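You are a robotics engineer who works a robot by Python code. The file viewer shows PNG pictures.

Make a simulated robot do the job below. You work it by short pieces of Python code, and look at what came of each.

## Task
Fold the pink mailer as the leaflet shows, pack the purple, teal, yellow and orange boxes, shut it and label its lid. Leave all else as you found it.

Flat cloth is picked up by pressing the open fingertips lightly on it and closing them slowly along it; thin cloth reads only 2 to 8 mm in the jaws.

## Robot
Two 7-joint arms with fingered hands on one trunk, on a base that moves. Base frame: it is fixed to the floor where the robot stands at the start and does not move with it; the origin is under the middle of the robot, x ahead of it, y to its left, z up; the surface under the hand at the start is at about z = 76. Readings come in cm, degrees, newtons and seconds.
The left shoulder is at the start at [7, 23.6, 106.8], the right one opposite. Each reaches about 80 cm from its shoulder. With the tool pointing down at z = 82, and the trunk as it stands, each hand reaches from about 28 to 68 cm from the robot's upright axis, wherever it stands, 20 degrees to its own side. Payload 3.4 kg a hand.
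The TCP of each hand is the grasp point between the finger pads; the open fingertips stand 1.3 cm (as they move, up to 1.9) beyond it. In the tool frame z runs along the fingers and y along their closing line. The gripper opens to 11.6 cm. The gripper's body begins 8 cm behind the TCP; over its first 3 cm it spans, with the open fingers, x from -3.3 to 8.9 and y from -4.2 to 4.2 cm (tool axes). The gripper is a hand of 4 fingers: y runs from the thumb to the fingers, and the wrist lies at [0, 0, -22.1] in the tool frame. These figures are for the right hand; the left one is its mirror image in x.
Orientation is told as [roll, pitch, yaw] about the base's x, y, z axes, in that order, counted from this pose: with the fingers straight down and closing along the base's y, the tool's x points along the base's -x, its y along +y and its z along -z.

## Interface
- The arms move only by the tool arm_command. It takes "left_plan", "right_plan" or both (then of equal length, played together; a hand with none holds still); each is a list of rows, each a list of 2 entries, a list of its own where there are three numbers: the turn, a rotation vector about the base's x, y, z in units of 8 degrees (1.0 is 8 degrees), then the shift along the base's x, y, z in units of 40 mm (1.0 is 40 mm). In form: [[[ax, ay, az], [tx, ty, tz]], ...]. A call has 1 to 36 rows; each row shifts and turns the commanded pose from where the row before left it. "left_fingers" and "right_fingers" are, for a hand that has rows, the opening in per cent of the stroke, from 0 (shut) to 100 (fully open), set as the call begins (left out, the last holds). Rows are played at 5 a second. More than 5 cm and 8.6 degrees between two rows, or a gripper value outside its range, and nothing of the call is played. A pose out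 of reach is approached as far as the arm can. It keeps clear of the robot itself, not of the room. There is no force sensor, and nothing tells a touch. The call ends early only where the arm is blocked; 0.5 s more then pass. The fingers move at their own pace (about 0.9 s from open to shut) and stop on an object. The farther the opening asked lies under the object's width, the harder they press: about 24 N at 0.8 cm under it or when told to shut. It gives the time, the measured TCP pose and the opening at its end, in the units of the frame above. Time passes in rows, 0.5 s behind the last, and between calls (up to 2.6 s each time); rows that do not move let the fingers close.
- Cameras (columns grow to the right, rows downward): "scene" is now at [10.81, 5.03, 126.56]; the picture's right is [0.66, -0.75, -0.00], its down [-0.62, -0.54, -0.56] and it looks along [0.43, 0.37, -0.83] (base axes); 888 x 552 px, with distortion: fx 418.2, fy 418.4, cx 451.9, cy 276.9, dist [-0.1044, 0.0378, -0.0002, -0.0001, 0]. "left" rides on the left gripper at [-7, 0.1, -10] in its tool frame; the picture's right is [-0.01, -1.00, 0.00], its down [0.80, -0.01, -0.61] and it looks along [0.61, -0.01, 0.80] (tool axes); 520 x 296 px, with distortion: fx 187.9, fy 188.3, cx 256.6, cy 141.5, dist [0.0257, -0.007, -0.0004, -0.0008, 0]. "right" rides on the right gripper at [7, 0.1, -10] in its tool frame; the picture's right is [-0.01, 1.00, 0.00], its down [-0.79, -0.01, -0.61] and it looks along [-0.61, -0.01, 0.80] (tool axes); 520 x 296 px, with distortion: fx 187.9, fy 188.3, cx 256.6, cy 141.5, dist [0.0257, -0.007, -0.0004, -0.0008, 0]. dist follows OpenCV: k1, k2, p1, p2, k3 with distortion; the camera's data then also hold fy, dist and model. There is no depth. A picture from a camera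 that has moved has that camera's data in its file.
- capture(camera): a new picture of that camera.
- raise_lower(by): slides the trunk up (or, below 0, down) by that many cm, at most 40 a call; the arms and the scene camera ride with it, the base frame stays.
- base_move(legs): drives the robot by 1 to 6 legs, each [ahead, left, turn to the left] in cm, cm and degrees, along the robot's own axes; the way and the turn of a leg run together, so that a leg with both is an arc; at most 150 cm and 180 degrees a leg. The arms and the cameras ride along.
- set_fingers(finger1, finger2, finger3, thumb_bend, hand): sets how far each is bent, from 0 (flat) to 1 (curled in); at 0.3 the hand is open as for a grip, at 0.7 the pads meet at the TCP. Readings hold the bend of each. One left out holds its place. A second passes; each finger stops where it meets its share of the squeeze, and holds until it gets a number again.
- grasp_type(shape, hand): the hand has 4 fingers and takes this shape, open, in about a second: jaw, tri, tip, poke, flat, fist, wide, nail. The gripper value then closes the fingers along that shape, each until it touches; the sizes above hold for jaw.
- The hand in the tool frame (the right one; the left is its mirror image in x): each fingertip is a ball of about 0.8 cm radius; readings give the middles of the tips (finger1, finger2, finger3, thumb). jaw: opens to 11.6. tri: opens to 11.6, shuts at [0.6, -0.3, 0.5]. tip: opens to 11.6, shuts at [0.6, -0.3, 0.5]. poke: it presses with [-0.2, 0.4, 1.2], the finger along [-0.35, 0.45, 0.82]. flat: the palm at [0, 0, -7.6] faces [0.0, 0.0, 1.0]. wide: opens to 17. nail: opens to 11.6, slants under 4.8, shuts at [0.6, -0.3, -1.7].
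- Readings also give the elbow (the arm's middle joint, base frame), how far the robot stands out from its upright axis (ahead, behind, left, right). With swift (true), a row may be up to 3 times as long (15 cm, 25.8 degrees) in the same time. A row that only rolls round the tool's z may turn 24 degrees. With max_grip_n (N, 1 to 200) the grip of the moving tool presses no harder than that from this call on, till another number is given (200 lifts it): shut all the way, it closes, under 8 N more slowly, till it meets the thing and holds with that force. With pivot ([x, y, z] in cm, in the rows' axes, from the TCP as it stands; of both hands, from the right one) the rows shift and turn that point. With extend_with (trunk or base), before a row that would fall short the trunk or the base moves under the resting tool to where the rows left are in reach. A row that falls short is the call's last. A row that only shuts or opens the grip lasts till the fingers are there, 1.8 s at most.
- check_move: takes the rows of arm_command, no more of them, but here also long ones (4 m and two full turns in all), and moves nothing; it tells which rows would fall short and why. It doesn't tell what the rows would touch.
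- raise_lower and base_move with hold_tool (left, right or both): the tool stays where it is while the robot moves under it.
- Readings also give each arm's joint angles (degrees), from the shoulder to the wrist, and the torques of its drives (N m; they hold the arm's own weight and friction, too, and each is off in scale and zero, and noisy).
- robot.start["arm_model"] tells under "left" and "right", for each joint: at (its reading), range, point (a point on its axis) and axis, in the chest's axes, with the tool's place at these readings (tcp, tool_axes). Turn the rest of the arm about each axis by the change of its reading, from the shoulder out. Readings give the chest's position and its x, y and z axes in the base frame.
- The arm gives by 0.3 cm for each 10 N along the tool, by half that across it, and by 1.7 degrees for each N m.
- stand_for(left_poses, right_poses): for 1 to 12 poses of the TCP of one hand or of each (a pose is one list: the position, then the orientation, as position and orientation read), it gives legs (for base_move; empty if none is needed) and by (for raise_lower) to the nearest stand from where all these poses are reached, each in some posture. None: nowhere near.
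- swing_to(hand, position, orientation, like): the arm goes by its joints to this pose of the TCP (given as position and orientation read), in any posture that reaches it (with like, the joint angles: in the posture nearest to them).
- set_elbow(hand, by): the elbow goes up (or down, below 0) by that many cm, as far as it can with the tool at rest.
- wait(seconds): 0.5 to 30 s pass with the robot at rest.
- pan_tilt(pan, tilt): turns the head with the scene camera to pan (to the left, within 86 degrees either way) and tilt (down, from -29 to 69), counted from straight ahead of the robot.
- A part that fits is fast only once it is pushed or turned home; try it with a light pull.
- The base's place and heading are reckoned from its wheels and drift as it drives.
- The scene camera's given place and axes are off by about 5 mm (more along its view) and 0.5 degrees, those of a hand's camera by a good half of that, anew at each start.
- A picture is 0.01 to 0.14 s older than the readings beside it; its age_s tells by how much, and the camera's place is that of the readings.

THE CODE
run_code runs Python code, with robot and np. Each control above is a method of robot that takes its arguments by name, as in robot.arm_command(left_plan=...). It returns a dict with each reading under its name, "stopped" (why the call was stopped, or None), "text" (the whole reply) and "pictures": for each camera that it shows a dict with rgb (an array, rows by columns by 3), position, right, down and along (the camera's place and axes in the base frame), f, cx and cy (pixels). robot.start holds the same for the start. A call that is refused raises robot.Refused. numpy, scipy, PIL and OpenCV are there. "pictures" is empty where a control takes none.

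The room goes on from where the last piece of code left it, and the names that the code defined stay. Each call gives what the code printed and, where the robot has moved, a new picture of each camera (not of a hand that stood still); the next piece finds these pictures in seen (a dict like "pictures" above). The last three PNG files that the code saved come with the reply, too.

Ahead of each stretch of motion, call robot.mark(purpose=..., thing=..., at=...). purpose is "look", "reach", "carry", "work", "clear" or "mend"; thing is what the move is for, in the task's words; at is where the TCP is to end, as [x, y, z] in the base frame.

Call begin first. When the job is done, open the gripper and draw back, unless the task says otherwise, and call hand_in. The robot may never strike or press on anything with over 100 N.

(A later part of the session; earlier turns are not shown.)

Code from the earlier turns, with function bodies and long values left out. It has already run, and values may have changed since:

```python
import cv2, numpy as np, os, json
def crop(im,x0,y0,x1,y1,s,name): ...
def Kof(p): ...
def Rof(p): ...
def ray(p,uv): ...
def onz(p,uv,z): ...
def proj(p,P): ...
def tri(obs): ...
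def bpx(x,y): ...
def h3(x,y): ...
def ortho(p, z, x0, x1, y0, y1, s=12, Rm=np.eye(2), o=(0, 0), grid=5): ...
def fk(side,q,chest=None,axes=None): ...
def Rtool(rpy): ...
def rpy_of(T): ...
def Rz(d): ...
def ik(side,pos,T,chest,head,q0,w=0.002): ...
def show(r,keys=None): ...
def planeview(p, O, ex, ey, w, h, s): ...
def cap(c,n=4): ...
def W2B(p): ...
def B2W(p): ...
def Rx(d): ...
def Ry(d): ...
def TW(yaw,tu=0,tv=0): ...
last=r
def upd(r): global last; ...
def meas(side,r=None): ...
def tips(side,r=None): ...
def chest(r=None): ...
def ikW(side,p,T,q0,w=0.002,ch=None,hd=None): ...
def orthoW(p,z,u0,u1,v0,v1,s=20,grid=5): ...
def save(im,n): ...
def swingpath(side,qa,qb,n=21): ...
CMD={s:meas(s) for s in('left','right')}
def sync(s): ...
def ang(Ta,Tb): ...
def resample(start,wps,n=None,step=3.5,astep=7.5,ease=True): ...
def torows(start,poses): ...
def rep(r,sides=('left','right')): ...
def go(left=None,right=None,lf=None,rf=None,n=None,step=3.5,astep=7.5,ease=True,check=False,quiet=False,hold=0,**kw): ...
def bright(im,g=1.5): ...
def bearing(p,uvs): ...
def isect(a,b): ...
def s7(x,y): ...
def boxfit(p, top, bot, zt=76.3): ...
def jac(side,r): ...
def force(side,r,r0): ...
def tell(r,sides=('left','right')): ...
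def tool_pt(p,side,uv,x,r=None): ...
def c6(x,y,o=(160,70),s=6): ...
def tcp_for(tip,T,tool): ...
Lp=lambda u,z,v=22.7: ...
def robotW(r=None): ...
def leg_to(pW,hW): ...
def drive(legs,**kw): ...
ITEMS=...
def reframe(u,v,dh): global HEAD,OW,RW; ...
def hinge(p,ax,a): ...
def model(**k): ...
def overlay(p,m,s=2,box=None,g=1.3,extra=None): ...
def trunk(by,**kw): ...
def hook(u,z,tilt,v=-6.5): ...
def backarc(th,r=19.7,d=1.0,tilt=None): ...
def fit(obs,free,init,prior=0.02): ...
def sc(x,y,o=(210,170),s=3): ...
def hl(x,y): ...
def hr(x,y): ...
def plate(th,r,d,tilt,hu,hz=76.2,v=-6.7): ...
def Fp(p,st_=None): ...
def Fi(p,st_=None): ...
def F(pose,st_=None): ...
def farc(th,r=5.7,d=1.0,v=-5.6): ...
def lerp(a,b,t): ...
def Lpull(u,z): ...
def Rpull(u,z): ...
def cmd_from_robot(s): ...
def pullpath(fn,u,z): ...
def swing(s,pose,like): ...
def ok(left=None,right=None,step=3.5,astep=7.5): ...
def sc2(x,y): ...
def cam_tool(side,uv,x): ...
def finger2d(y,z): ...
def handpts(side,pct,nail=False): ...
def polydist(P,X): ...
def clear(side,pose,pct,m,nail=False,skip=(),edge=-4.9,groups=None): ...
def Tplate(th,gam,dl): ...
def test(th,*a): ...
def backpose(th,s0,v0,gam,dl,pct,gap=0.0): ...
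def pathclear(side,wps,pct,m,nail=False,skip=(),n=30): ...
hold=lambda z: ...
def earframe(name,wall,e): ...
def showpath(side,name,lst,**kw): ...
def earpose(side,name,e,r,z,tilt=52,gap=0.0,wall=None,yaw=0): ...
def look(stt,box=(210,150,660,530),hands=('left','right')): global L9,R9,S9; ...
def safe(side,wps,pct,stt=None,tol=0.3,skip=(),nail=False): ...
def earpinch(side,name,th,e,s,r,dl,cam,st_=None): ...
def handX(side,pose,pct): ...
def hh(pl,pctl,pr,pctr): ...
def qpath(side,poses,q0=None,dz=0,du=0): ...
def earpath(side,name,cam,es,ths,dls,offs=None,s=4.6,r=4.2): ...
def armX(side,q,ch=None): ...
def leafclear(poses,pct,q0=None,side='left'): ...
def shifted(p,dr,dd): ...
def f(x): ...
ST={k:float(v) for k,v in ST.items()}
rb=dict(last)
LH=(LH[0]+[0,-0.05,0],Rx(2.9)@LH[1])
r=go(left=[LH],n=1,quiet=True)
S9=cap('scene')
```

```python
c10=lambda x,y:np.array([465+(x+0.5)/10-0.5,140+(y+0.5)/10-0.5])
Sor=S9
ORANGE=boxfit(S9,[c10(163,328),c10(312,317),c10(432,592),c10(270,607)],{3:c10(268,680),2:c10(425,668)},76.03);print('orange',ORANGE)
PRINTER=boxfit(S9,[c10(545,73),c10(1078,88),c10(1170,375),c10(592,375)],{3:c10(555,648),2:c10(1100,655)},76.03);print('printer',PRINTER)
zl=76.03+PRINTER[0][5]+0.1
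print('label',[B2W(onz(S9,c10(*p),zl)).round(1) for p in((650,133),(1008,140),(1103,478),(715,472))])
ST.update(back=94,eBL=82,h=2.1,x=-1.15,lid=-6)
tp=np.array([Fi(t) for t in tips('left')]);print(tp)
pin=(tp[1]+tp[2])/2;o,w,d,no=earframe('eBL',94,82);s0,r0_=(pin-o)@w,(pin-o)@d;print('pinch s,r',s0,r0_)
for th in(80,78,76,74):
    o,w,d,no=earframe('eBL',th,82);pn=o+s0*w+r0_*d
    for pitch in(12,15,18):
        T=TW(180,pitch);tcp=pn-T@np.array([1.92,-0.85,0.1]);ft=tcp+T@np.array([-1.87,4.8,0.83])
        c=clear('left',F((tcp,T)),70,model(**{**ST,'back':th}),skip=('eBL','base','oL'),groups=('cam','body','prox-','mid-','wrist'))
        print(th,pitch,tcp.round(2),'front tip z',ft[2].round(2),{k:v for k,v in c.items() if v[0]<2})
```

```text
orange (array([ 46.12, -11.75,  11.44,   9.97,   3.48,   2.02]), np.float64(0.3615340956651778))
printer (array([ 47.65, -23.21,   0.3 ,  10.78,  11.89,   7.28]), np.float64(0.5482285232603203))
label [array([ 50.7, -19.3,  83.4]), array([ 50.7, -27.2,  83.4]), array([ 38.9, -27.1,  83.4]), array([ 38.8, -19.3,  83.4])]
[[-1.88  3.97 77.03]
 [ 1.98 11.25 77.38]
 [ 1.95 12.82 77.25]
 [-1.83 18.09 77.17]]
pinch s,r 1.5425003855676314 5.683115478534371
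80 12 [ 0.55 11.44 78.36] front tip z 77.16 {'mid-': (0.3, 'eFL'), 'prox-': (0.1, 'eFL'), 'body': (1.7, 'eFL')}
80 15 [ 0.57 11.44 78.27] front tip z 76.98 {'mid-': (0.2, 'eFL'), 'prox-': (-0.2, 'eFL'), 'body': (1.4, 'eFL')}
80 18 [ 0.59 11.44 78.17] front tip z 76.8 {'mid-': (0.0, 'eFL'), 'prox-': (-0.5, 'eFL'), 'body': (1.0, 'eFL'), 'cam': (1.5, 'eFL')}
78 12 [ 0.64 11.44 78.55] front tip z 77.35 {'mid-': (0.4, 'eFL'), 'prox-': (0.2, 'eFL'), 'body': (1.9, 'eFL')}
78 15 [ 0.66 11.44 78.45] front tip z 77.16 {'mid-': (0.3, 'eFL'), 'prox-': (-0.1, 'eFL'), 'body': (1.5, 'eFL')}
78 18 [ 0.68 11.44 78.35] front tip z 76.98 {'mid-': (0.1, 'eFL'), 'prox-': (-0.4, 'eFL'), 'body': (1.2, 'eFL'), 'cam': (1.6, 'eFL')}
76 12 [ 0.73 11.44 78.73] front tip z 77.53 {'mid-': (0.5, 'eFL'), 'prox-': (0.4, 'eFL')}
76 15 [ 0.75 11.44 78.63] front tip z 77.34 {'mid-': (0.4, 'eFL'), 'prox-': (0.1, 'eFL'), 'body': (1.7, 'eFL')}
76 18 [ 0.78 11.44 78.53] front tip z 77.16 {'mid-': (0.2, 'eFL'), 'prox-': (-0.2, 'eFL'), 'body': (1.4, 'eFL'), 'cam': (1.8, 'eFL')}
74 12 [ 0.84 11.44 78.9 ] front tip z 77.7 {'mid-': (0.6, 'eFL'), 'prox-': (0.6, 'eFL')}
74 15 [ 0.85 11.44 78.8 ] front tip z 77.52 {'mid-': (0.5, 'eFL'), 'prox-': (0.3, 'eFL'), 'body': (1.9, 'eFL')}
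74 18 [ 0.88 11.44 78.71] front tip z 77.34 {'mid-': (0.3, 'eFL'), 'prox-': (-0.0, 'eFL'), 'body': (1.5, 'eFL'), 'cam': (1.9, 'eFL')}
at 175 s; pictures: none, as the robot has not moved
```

```python
def Lhold(th,pitch,dz=0):
    o,w,d,no=earframe('eBL',th,82);pn=o+s0*w+r0_*d;T=TW(180,pitch)
    return F((pn-T@np.array([1.92,-0.85,0.1])+[0,0,dz],T))
A1=Lhold(77,12);A2=Lhold(75,22);LH=Lhold(75,22,-0.95)
robot.mark(purpose="work",thing="pink mailer, hold the back wall and the base",at=W2B(LH[0]).tolist())
if ok(left=[A1,A2,LH]):
    r=go(left=[A1],n=3,quiet=True)
    r=upd(robot.set_fingers(finger1=0.38,thumb_bend=0.37,hand='left'));rb=dict(r);print(r['left_fingertips'],tips('left')[:,2])
    r=go(left=[(A2[0]+[0,0,0.1],A2[1]),LH],n=4,quiet=True);tell(r);print(force('left',r,rb))
look({**ST,'back':77},hands=('left','right'))
```

```text
[[-1.93, 6.22, 0.43], [1.94, 0.0, 0.16], [1.91, -1.61, 0.31], [-1.8, -5.6, 0.44]] [77.77 78.88 78.73 77.86]
left cmd [-0.7  10.76 77.54] at [-0.83 10.66 78.19] tips z [77.12 78.76 78.61 77.01] tool [[5.98, 0.39], [0.0, 0.16], [-1.61, 0.31], [-5.51, 0.56]] F [-4.05 -1.77 -1.35]
right cmd [-0.5  -7.89 76.75] at [-0.4  -7.86 77.43] tips z [76.93 76.93 76.91 76.93] tool [[5.88, 0.5], [5.99, 0.48], [-6.0, 0.52], [-5.93, 0.52]] F [  1.35   0.26 -16.61]
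[  3.66  -0.49 -20.29]
at 178 s; pictures: scene, left, a.png, b.png
```

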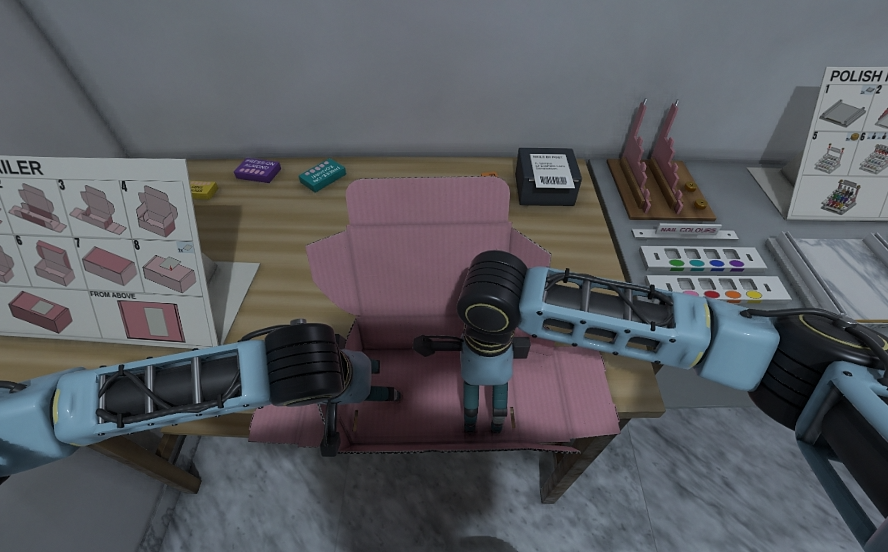

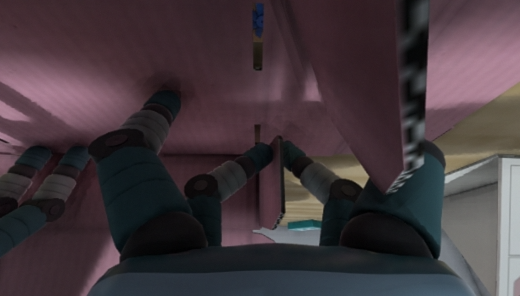

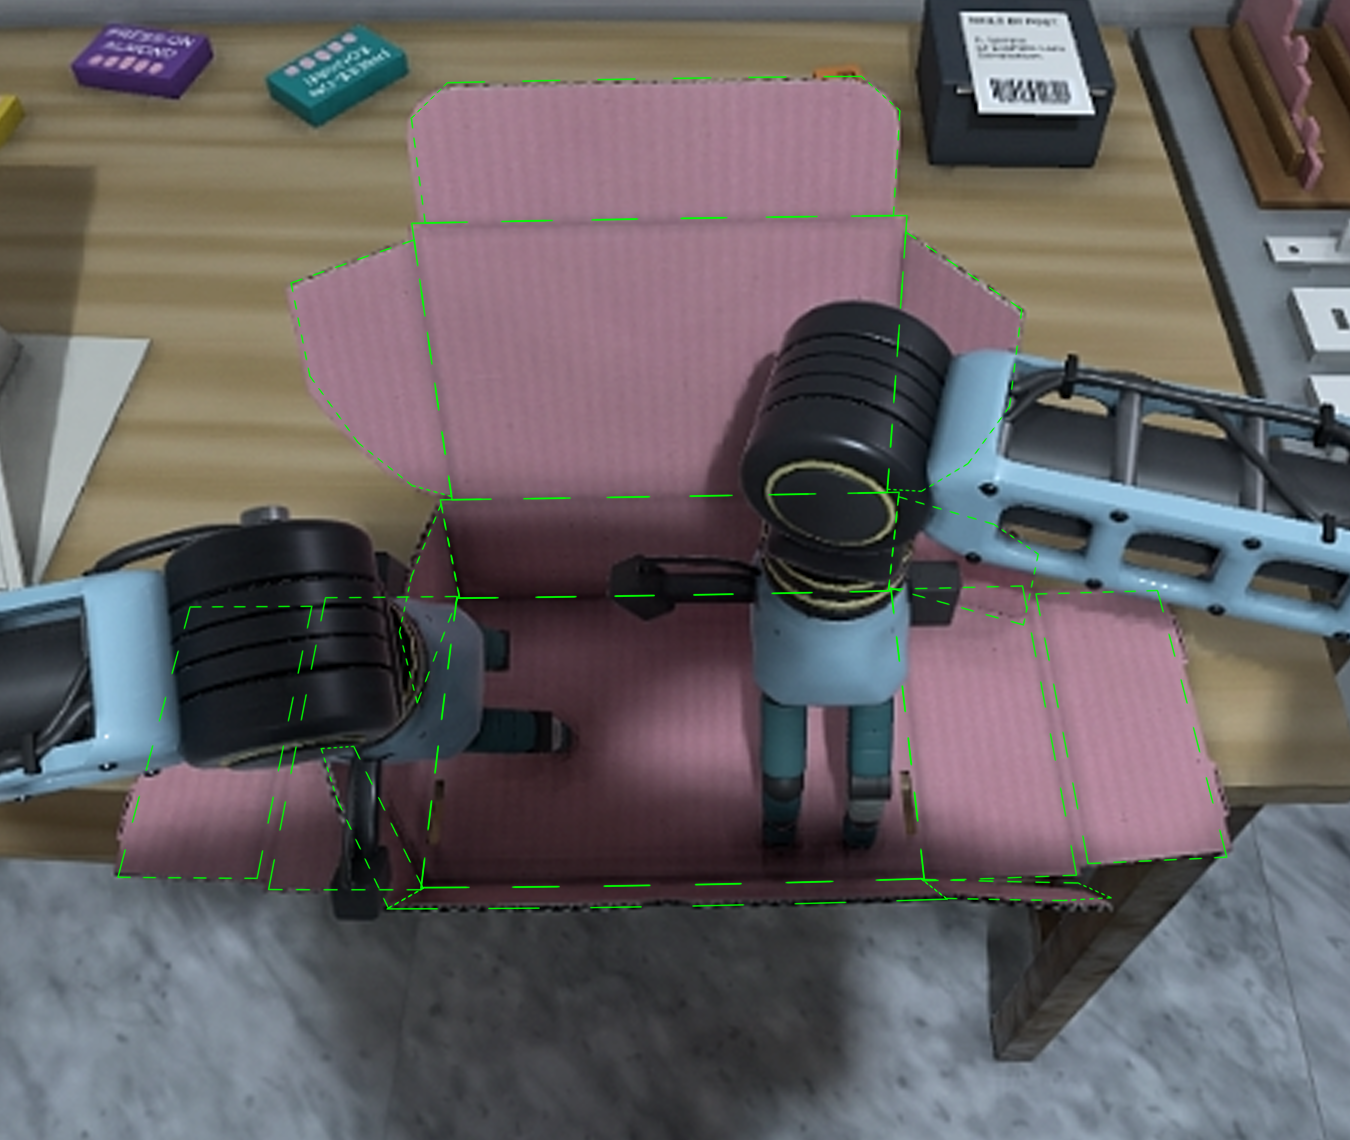

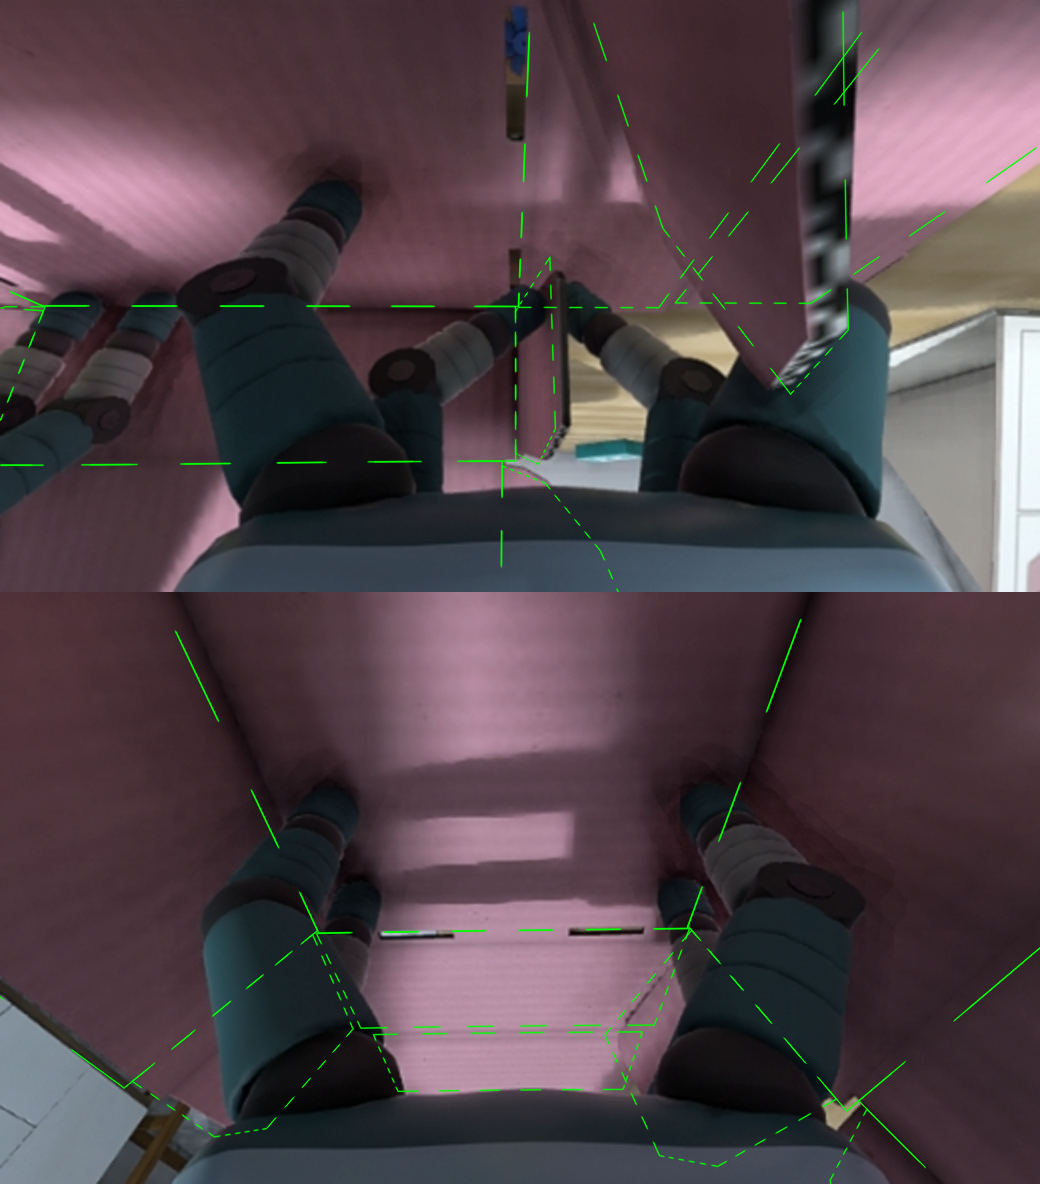

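```python
ST.update(back=77,eBR=18)
def pushpose(side,name,th,e,s,r,T,toolpt,pct=1,st_=None):
    st_=st_ or ST;wk='back' if name[1]=='B' else 'front'
    o,w,d,no=earframe(name,th,e);m=model(**{**st_,wk:th,name:e});mm={name:m[name]}
    for b in np.arange(5,-1,-0.1):
        pose=F((tcp_for(o+s*w+r*d+b*no,T,toolpt),T),st_)
        c=clear(side,pose,pct,mm,edge=999,groups=('tip+','tip-','mid+','mid-','prox+','prox-'))
        g=min(c,key=lambda k:c[k][0])
        if c[g][0]<=0: break
    oth={k:v for k,v in clear(side,pose,pct,m,skip=(name,)).items() if v[0]<1.0}
    return pose,g,round(b,1),oth
for lab,Tf,tp_ in(('A',lambda e:Rz(-0.25*max(e-40,0))@Rx(50)@TW(-90),[1.9,0,0.5]),('B',lambda e:TW(0,np.interp(e,[20,140],[0,18]),40),[-1.9,0,0.5])):
    Ps=[]
    for e in(10,18,40,65,90,115,140):
        pose,g,b,oth=pushpose('right','eBR',77,e,4.2,5.2,Tf(e),tp_);Ps.append(pose)
        print(lab,e,pose[0].round(1),g,b,oth)
    Q,err=qpath('right',resample(CMD['right'],[Ps[0]],10,ease=False)+Ps);print(err,Q[10].round(),Q[-1].round())
```

```text
A 10 [ 10.5 -19.1  78.6] mid- 3.3 {'tip+': (-0.0, 'table'), 'mid+': (0.5, 'table'), 'tip-': (-0.0, 'table'), 'mid-': (0.5, 'table')}
A 18 [  9.2 -19.2  78.9] mid- 2.8 {'tip+': (0.3, 'table'), 'mid+': (0.8, 'table'), 'tip-': (0.3, 'table'), 'mid-': (0.8, 'table')}
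A 40 [  6.2 -18.6  79.6] mid- 1.7 {'tip+': (0.7, 'oR'), 'tip-': (0.7, 'oR')}
A 65 [  3.9 -17.1  80.1] tip- 1.4 {}
A 90 [  2.6 -14.7  80.3] tip- 1.1 {}
A 115 [  2.4 -12.3  80.3] tip+ 1.0 {}
A 140 [  3.  -10.4  80.1] tip+ 1.3 {}
0.0 [ 44.  43. -56.  71. 111. -68.   4.] [ 30.  55. -60. 115.  71. -36.  66.]
B 10 [ 10.2 -18.1  79.7] mid+ 5.0 {}
B 18 [  9.3 -18.6  79.9] mid+ 5.0 {}
B 40 [  6.4 -19.1  80.5] mid+ 4.5 {}
B 65 [  2.7 -17.   81.3] tip+ 2.8 {}
B 90 [  1.  -13.8  81.5] tip+ 1.6 {}
B 115 [  0.7 -11.3  81.5] tip+ 1.5 {}
B 140 [ 1.7 -8.8 81.1] tip+ 1.2 {}
0.0 [ 54.  46. -69.  80. 106. -64. -73.] [ 43.  54. -72. 120.  60. -42. -24.]
at 178 s; pictures: none, as the robot has not moved
```

```python
Tf=lambda e:Rz(-0.25*max(e-40,0))@Rx(46)@TW(-90)
SW=[]
for e in(12,25,40,55,70,85,100,115,126,135):
    pose,g,b,oth=pushpose('right','eBR',77,e,np.interp(e,[12,60],[5.0,4.2]),5.1,Tf(e),[1.9,0,0.5]);SW.append(pose);print(e,pose[0].round(1),g,b,oth)
st0=(SW[0][0]+[0.9,-0.3,0.2],SW[0][1])
p0=CMD['right'][0];T0=CMD['right'][1]
wr=[(p0+[0,-1,4],T0),(p0+[0.5,-8,7.5],Rx(20)@T0),(np.array([4,-23,84.]),st0[1]),(st0[0]+[-0.8,-4.6,1.6],st0[1]),st0]
good=safe('right',wr,2,skip=('base',)) or True
print(pathclear('right',wr[:1],60,model(**ST),skip=('base',)))
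for p in resample(CMD['right'],wr,20,ease=False)[1:]: print(p[0].round(1),{k:v for k,v in clear('right',p,2,model(**ST)).items() if v[0]<1.2})
```

```text
12 [ 10.1 -19.1  79.6] mid- 2.9 {}
25 [  8.3 -19.2  79.8] mid- 2.4 {}
40 [  6.4 -18.7  80. ] mid- 1.8 {}
55 [  4.8 -17.7  80.1] tip- 1.4 {}
70 [  3.6 -16.7  80.2] tip- 1.3 {}
85 [  2.9 -15.3  80.4] tip- 1.2 {}
100 [  2.5 -13.8  80.4] tip- 1.0 {}
115 [  2.5 -12.4  80.4] tip+ 1.0 {}
126 [  2.6 -11.5  80.3] tip+ 1.1 {}
135 [  2.9 -10.8  80.2] tip+ 1.2 {}
right clearance {'tip+': (0.6, 'table'), 'tip-': (0.6, 'table')}
{'tip+': (-0.4, 'table'), 'mid+': (0.5, 'table'), 'tip-': (-0.4, 'table'), 'mid-': (0.5, 'table')}
[-0.5 -8.8 80.4] {}
[ -0.4 -10.   81.3] {}
[ -0.3 -11.4  82. ] {}
[ -0.2 -12.8  82.7] {}
[ -0.1 -14.2  83.4] {}
[ -0.  -15.6  84.1] {}
[  0.5 -16.8  84.2] {}
[  1.1 -17.8  84.2] {}
[  1.7 -18.9  84.1] {}
[  2.3 -20.   84.1] {}
[  2.9 -21.1  84.1] {}
[  3.6 -22.2  84. ] {}
[  4.5 -23.1  83.8] {}
[  6.2 -23.3  83.1] {}
[  7.9 -23.6  82.4] {}
[  9.6 -23.9  81.7] {}
[ 10.4 -22.8  81. ] {}
[ 10.7 -21.1  80.4] {}
[ 11.  -19.4  79.8] {}
at 178 s; pictures: scene
```

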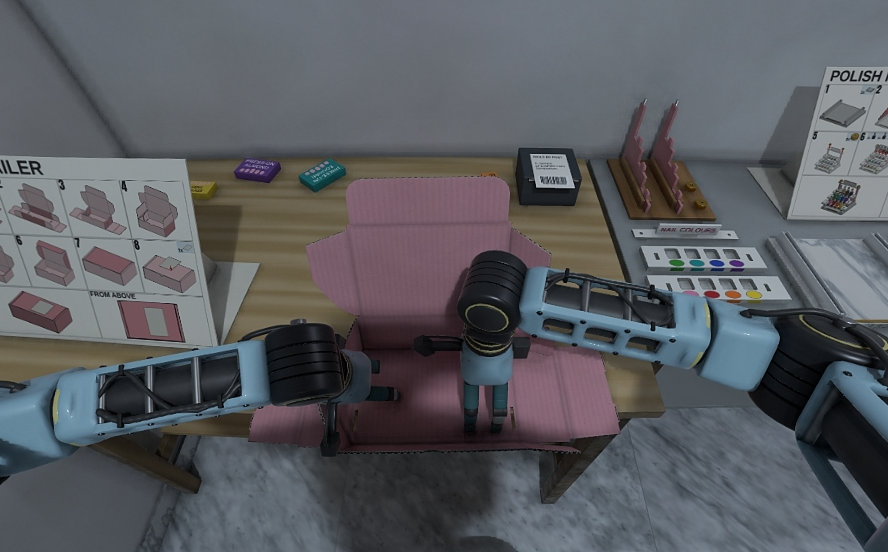

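```python
robot.mark(purpose="reach",thing="pink mailer, back-right ear",at=W2B(st0[0]).tolist())
r=go(right=[(p0+[0,-0.3,2.5],T0)],n=1,quiet=True)
r=go(right=wr,rf=2,quiet=True);tell(r);rep(r,['right'])
look(ST,hands=('right',))
```

```text
left cmd [-0.7  10.76 77.54] at [-0.64 10.47 78.29] tips z [77.16 78.9  78.72 77.15] tool [[5.37, 0.42], [0.05, 0.12], [-1.61, 0.31], [-5.74, 0.49]] F [-3.84  1.9  -3.66]
right cmd [ 11.01 -19.37  79.82] at [ 11.14 -19.41  79.9 ] tips z [80.95 78.15 78.22 80.98] tool [[1.34, 0.51], [1.2, 0.49], [-1.67, 0.48], [-1.09, 0.44]] F [ 0.68 -2.82  2.5 ]
right pos [ 11.14 -19.41  79.9 ] err [ 0.13 -0.04  0.08] aerr 0.2 open 0.64 bend [0.67, 0.67, 0.64, 0.69] 
   q [50.4, 46.6, -63.2, 75.0, 112.0, -66.6, 8.8] tq [11.42, 3.67, 5.88, 2.29, 0.65, 0.08, 0.07] elbow [-16. -45. 102.]
at 183 s; pictures: scene, right, left, a.png, b.png
```

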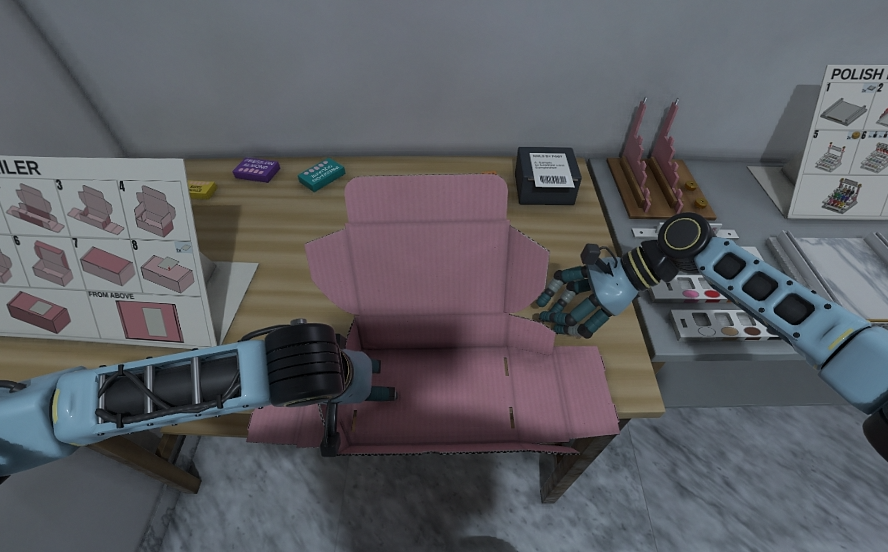

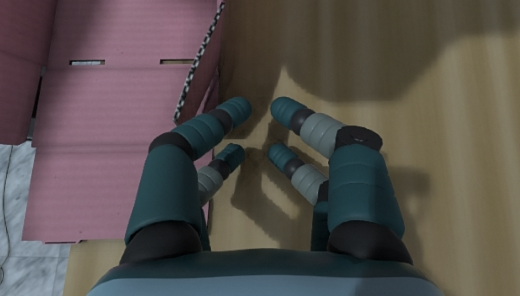

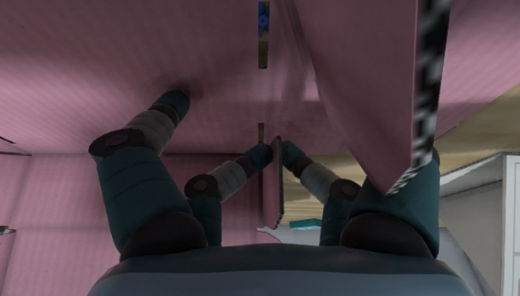

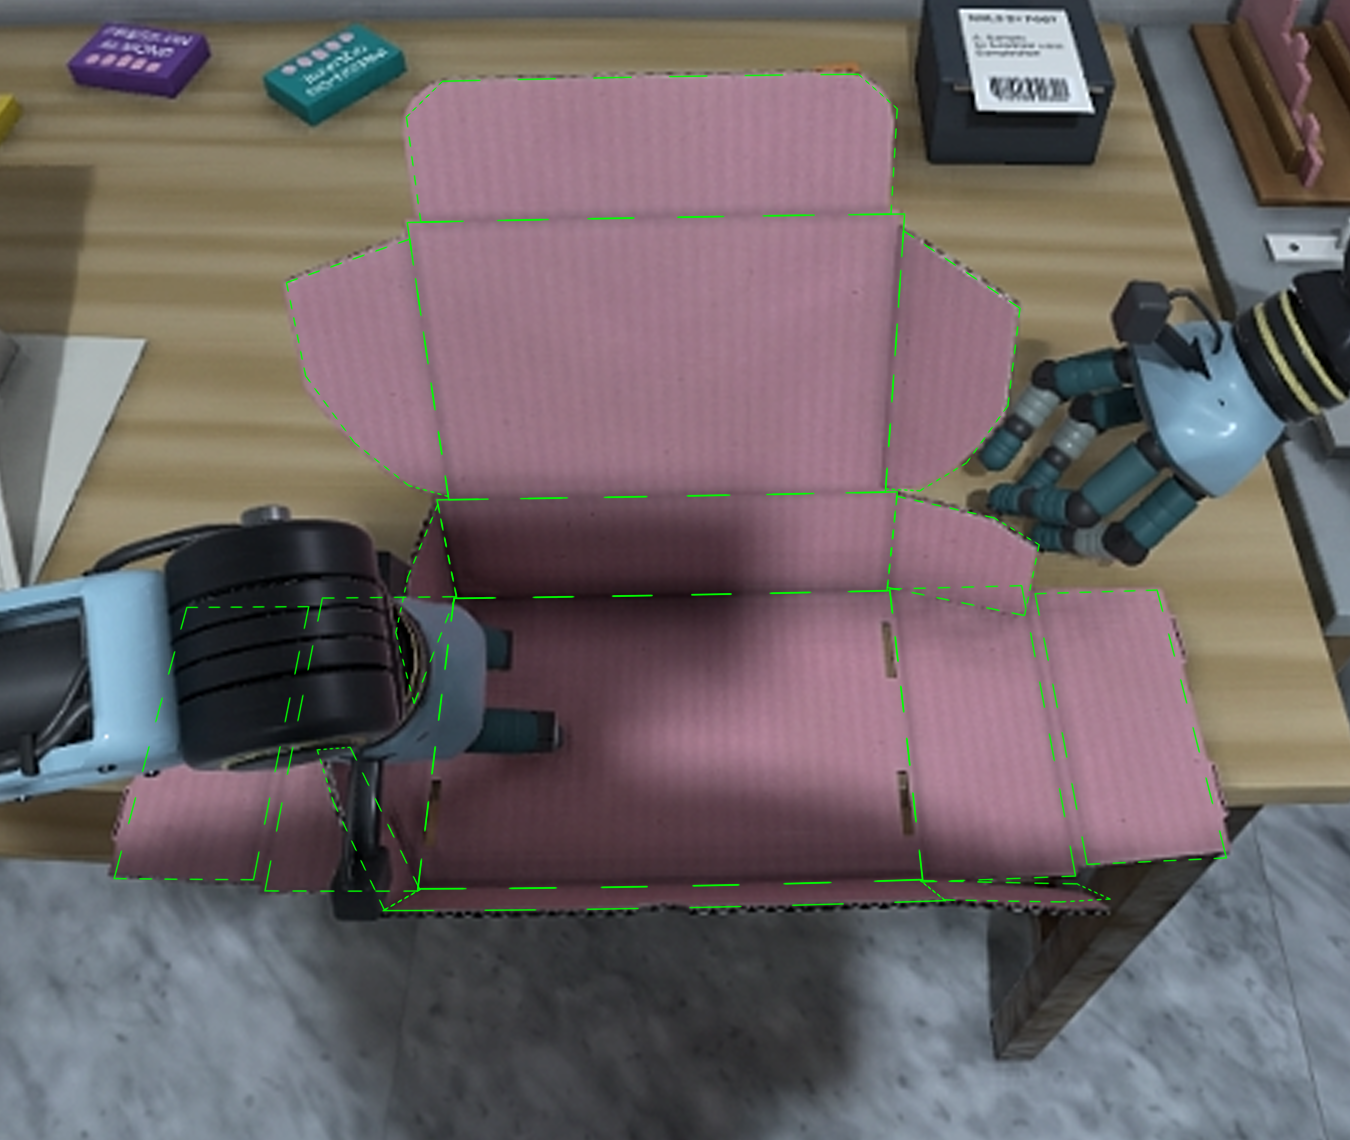

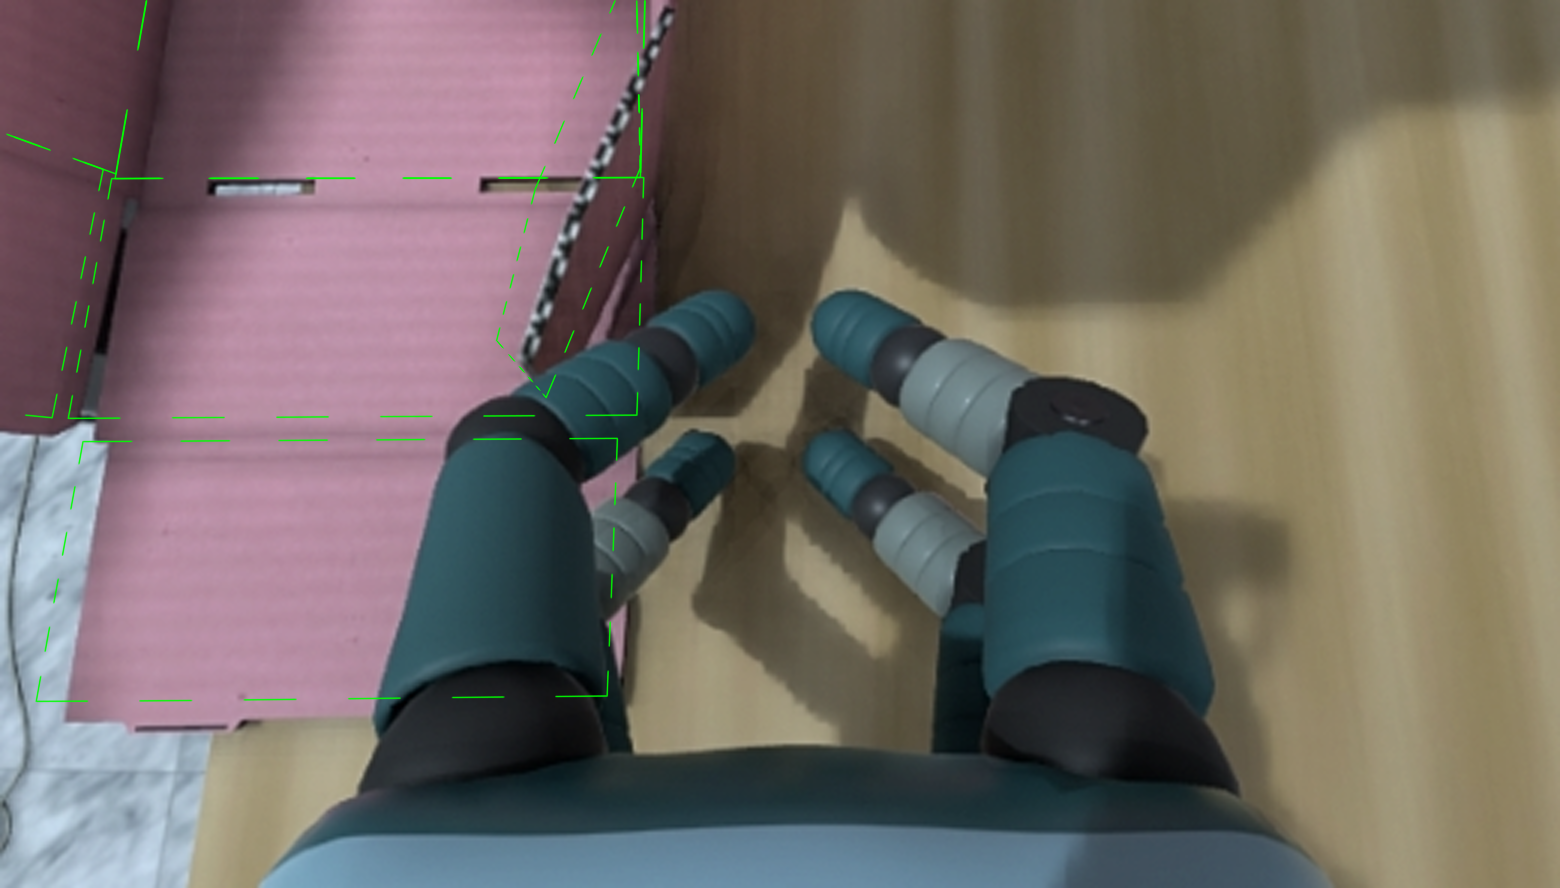

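```python
LH=(LH[0]+[0,0,-0.35],LH[1])
robot.mark(purpose="work",thing="pink mailer, fold the back-right ear in",at=W2B(SW[-1][0]).tolist())
if ok(right=SW):
    r=go(left=[LH],right=SW[:5],n=8,ease=False,quiet=True);tell(r);print(force('left',r,rb))
look({**ST,'eBR':70})
```

```text
left cmd [-0.7  10.76 77.19] at [-0.62 10.5  78.24] tips z [77.1  78.86 78.67 77.12] tool [[5.37, 0.42], [0.01, 0.09], [-1.61, 0.31], [-5.74, 0.49]] F [ -1.28  -2.28 -10.29]
right cmd [  3.65 -16.67  80.22] at [  3.73 -16.7   80.46] tips z [81.52 78.74 78.67 81.51] tool [[1.0, 0.46], [1.02, 0.55], [-1.01, 0.56], [-0.81, 0.47]] F [ 0.78 -1.51 -0.95]
[  6.44  -0.99 -29.23]
at 185 s; pictures: scene, right, a.png, b.png
```

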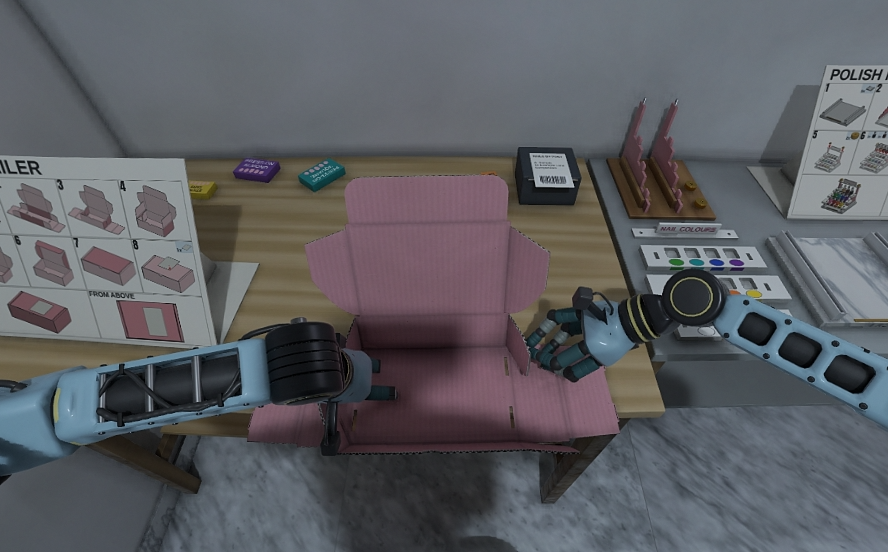

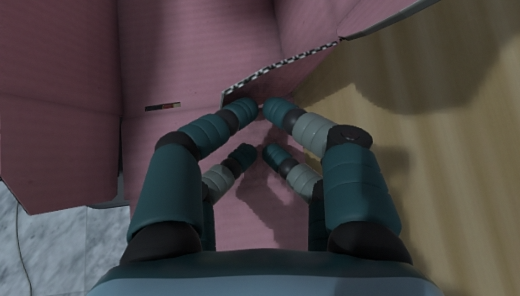

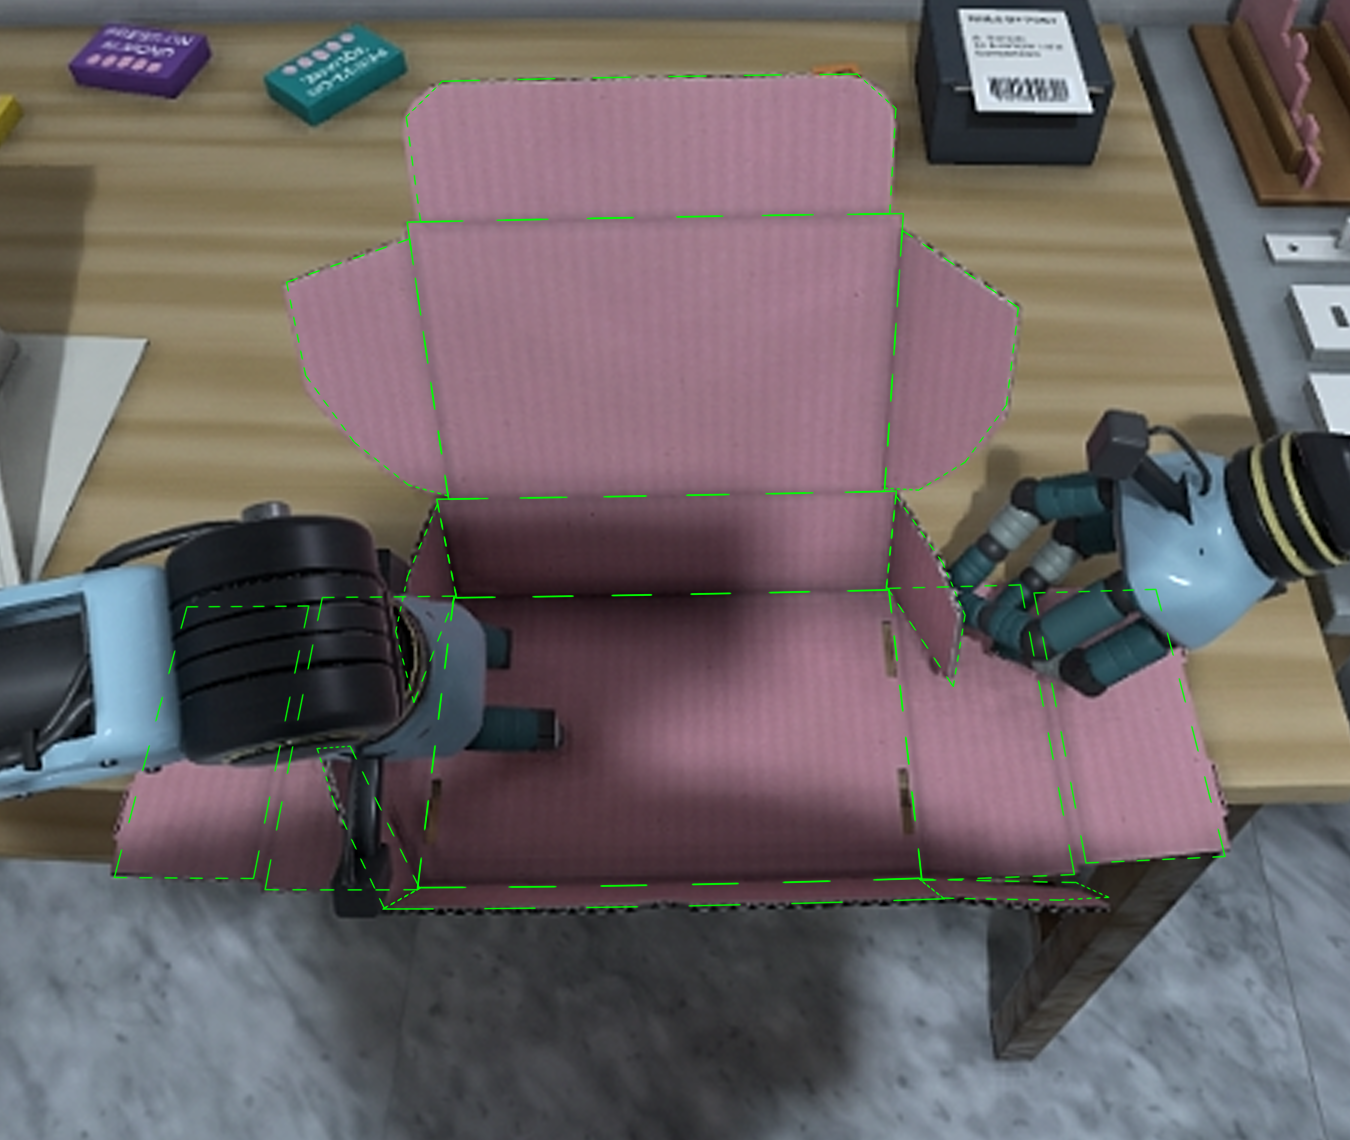

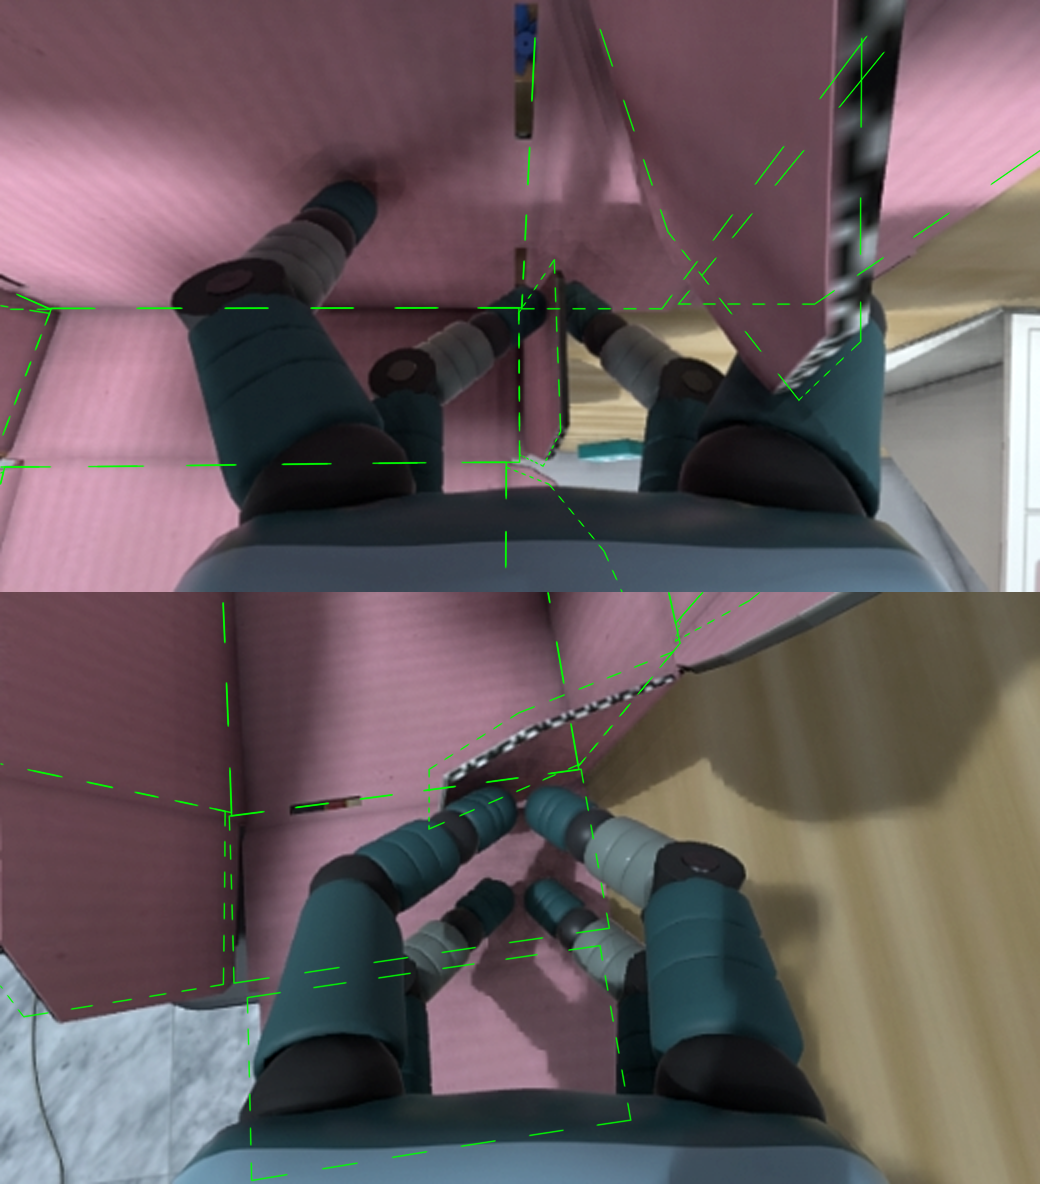

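```python
r=go(right=SW[5:],n=7,ease=False,quiet=True);tell(r)
Sa=cap('scene');save(overlay(Sa,model(**{**ST,'eBR':135}),3,(380,260,640,480)),'c.png')
ST.update(eBR=68,front=63)
P0=earpinch('right','eFR',90,0,4.6,4.2,76,1)
pre=(P0[0]+Rz(ST['h'])@np.array([-1.4,0,0])-5*P0[1][:,2],P0[1])
out1=(SW[5][0]+[-0.5,-0.5,1.5],SW[6][1]);out2=(np.array([-1.5,-18.5,85.]),Rx(32)@Rz(-8)@TW(-90))
wr=[out1,out2,pre]
print(pathclear('right',wr,2,model(**ST),skip=('eBR',)),pathclear('right',wr,45,model(**ST),skip=('eBR',)),ok(right=wr))
for p in resample(CMD['right'],wr,10,ease=False): print(p[0].round(1),{k:v for k,v in clear('right',p,45,model(**ST)).items() if v[0]<1.2})
```

```text
left cmd [-0.7  10.76 77.19] at [-0.7  10.6  78.29] tips z [77.08 78.92 78.58 77.14] tool [[5.56, 0.61], [0.04, 0.08], [-1.49, 0.42], [-5.73, 0.49]] F [ -1.13  -2.91 -10.31]
right cmd [  2.87 -10.84  80.25] at [  2.97 -10.96  80.22] tips z [81.32 78.5  78.43 81.22] tool [[0.76, 0.36], [1.02, 0.55], [-1.01, 0.56], [-0.91, 0.48]] F [ 6.61  4.24 -5.6 ]
{'mid+': (1.2, 'wR')} {'tip+': (0.6, 'back'), 'mid+': (0.6, 'wR'), 'prox+': (1.0, 'wR')} True
[  2.7 -13.   80.9] {'tip+': (-0.7, 'eBR'), 'mid+': (-0.6, 'eBR')}
[  2.5 -15.1  81.6] {'tip+': (0.4, 'eBR'), 'mid+': (1.0, 'eBR'), 'tip-': (1.1, 'eBR')}
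[  1.6 -16.4  82.5] {'tip+': (1.0, 'eBR')}
[  0.5 -17.1  83.4] {}
[ -0.7 -17.9  84.3] {}
[ -2.  -18.5  85.1] {}
[ -3.9 -18.4  85.3] {}
[ -5.8 -18.3  85.6] {}
[ -7.7 -18.2  85.8] {}
[ -9.6 -18.1  86.1] {}
at 188 s; pictures: scene, right, c.png
```

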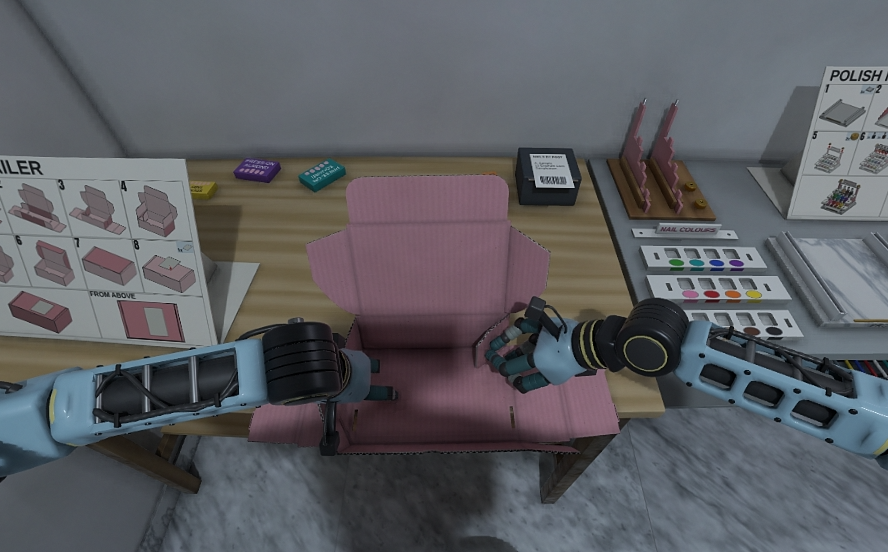

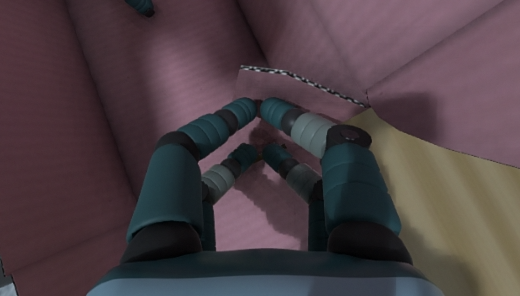

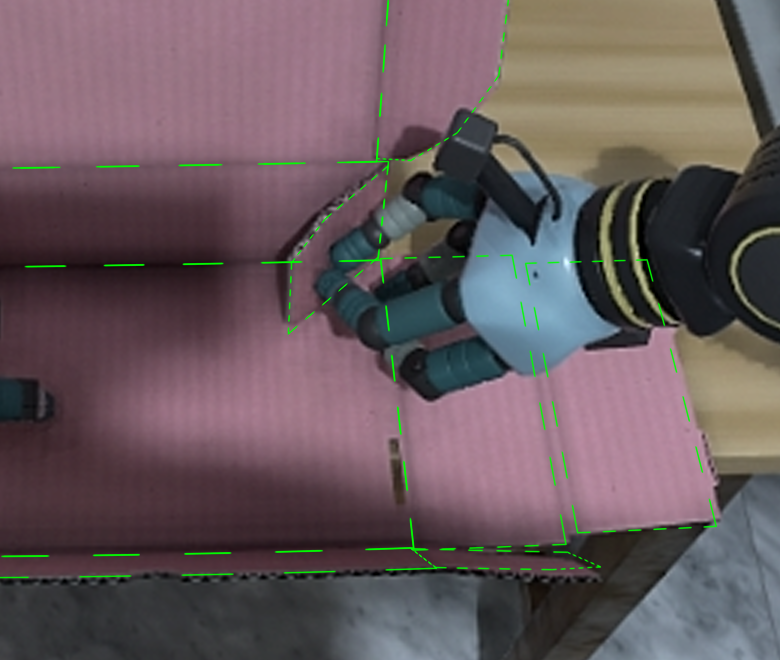

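```python
robot.mark(purpose="reach",thing="pink mailer, front-right ear",at=W2B(P0[0]).tolist())
r=go(right=[(SW[6][0]+[-0.3,0,0.6],SW[7][1]),out1],n=3,ease=False,quiet=True)
r=go(right=[out2,pre],rf=45,quiet=True);tell(r);rep(r,['right'])
look(ST,hands=('right',))
```

```text
left cmd [-0.7  10.76 77.19] at [-0.7  10.59 78.29] tips z [77.07 78.92 78.59 77.14] tool [[5.56, 0.61], [0.04, 0.08], [-1.49, 0.42], [-5.73, 0.49]] F [-1.67 -2.68 -9.75]
right cmd [ -9.64 -18.05  86.11] at [ -9.62 -18.46  86.2 ] tips z [86.14 85.28 85.29 86.02] tool [[3.33, 0.56], [3.33, 0.48], [-3.43, 0.46], [-3.42, 0.59]] F [  3.15   2.47 -10.3 ]
right pos [ -9.62 -18.46  86.2 ] err [ 0.02 -0.41  0.09] aerr 0.4 open 5.16 bend [0.52, 0.52, 0.52, 0.52] 
   q [56.1, 67.6, -71.4, 140.7, 76.6, -78.1, 69.1] tq [6.98, 2.11, 4.24, 1.74, 0.19, 0.19, -0.03] elbow [-22. -52. 108.]
at 191 s; pictures: scene, right, a.png, b.png
```

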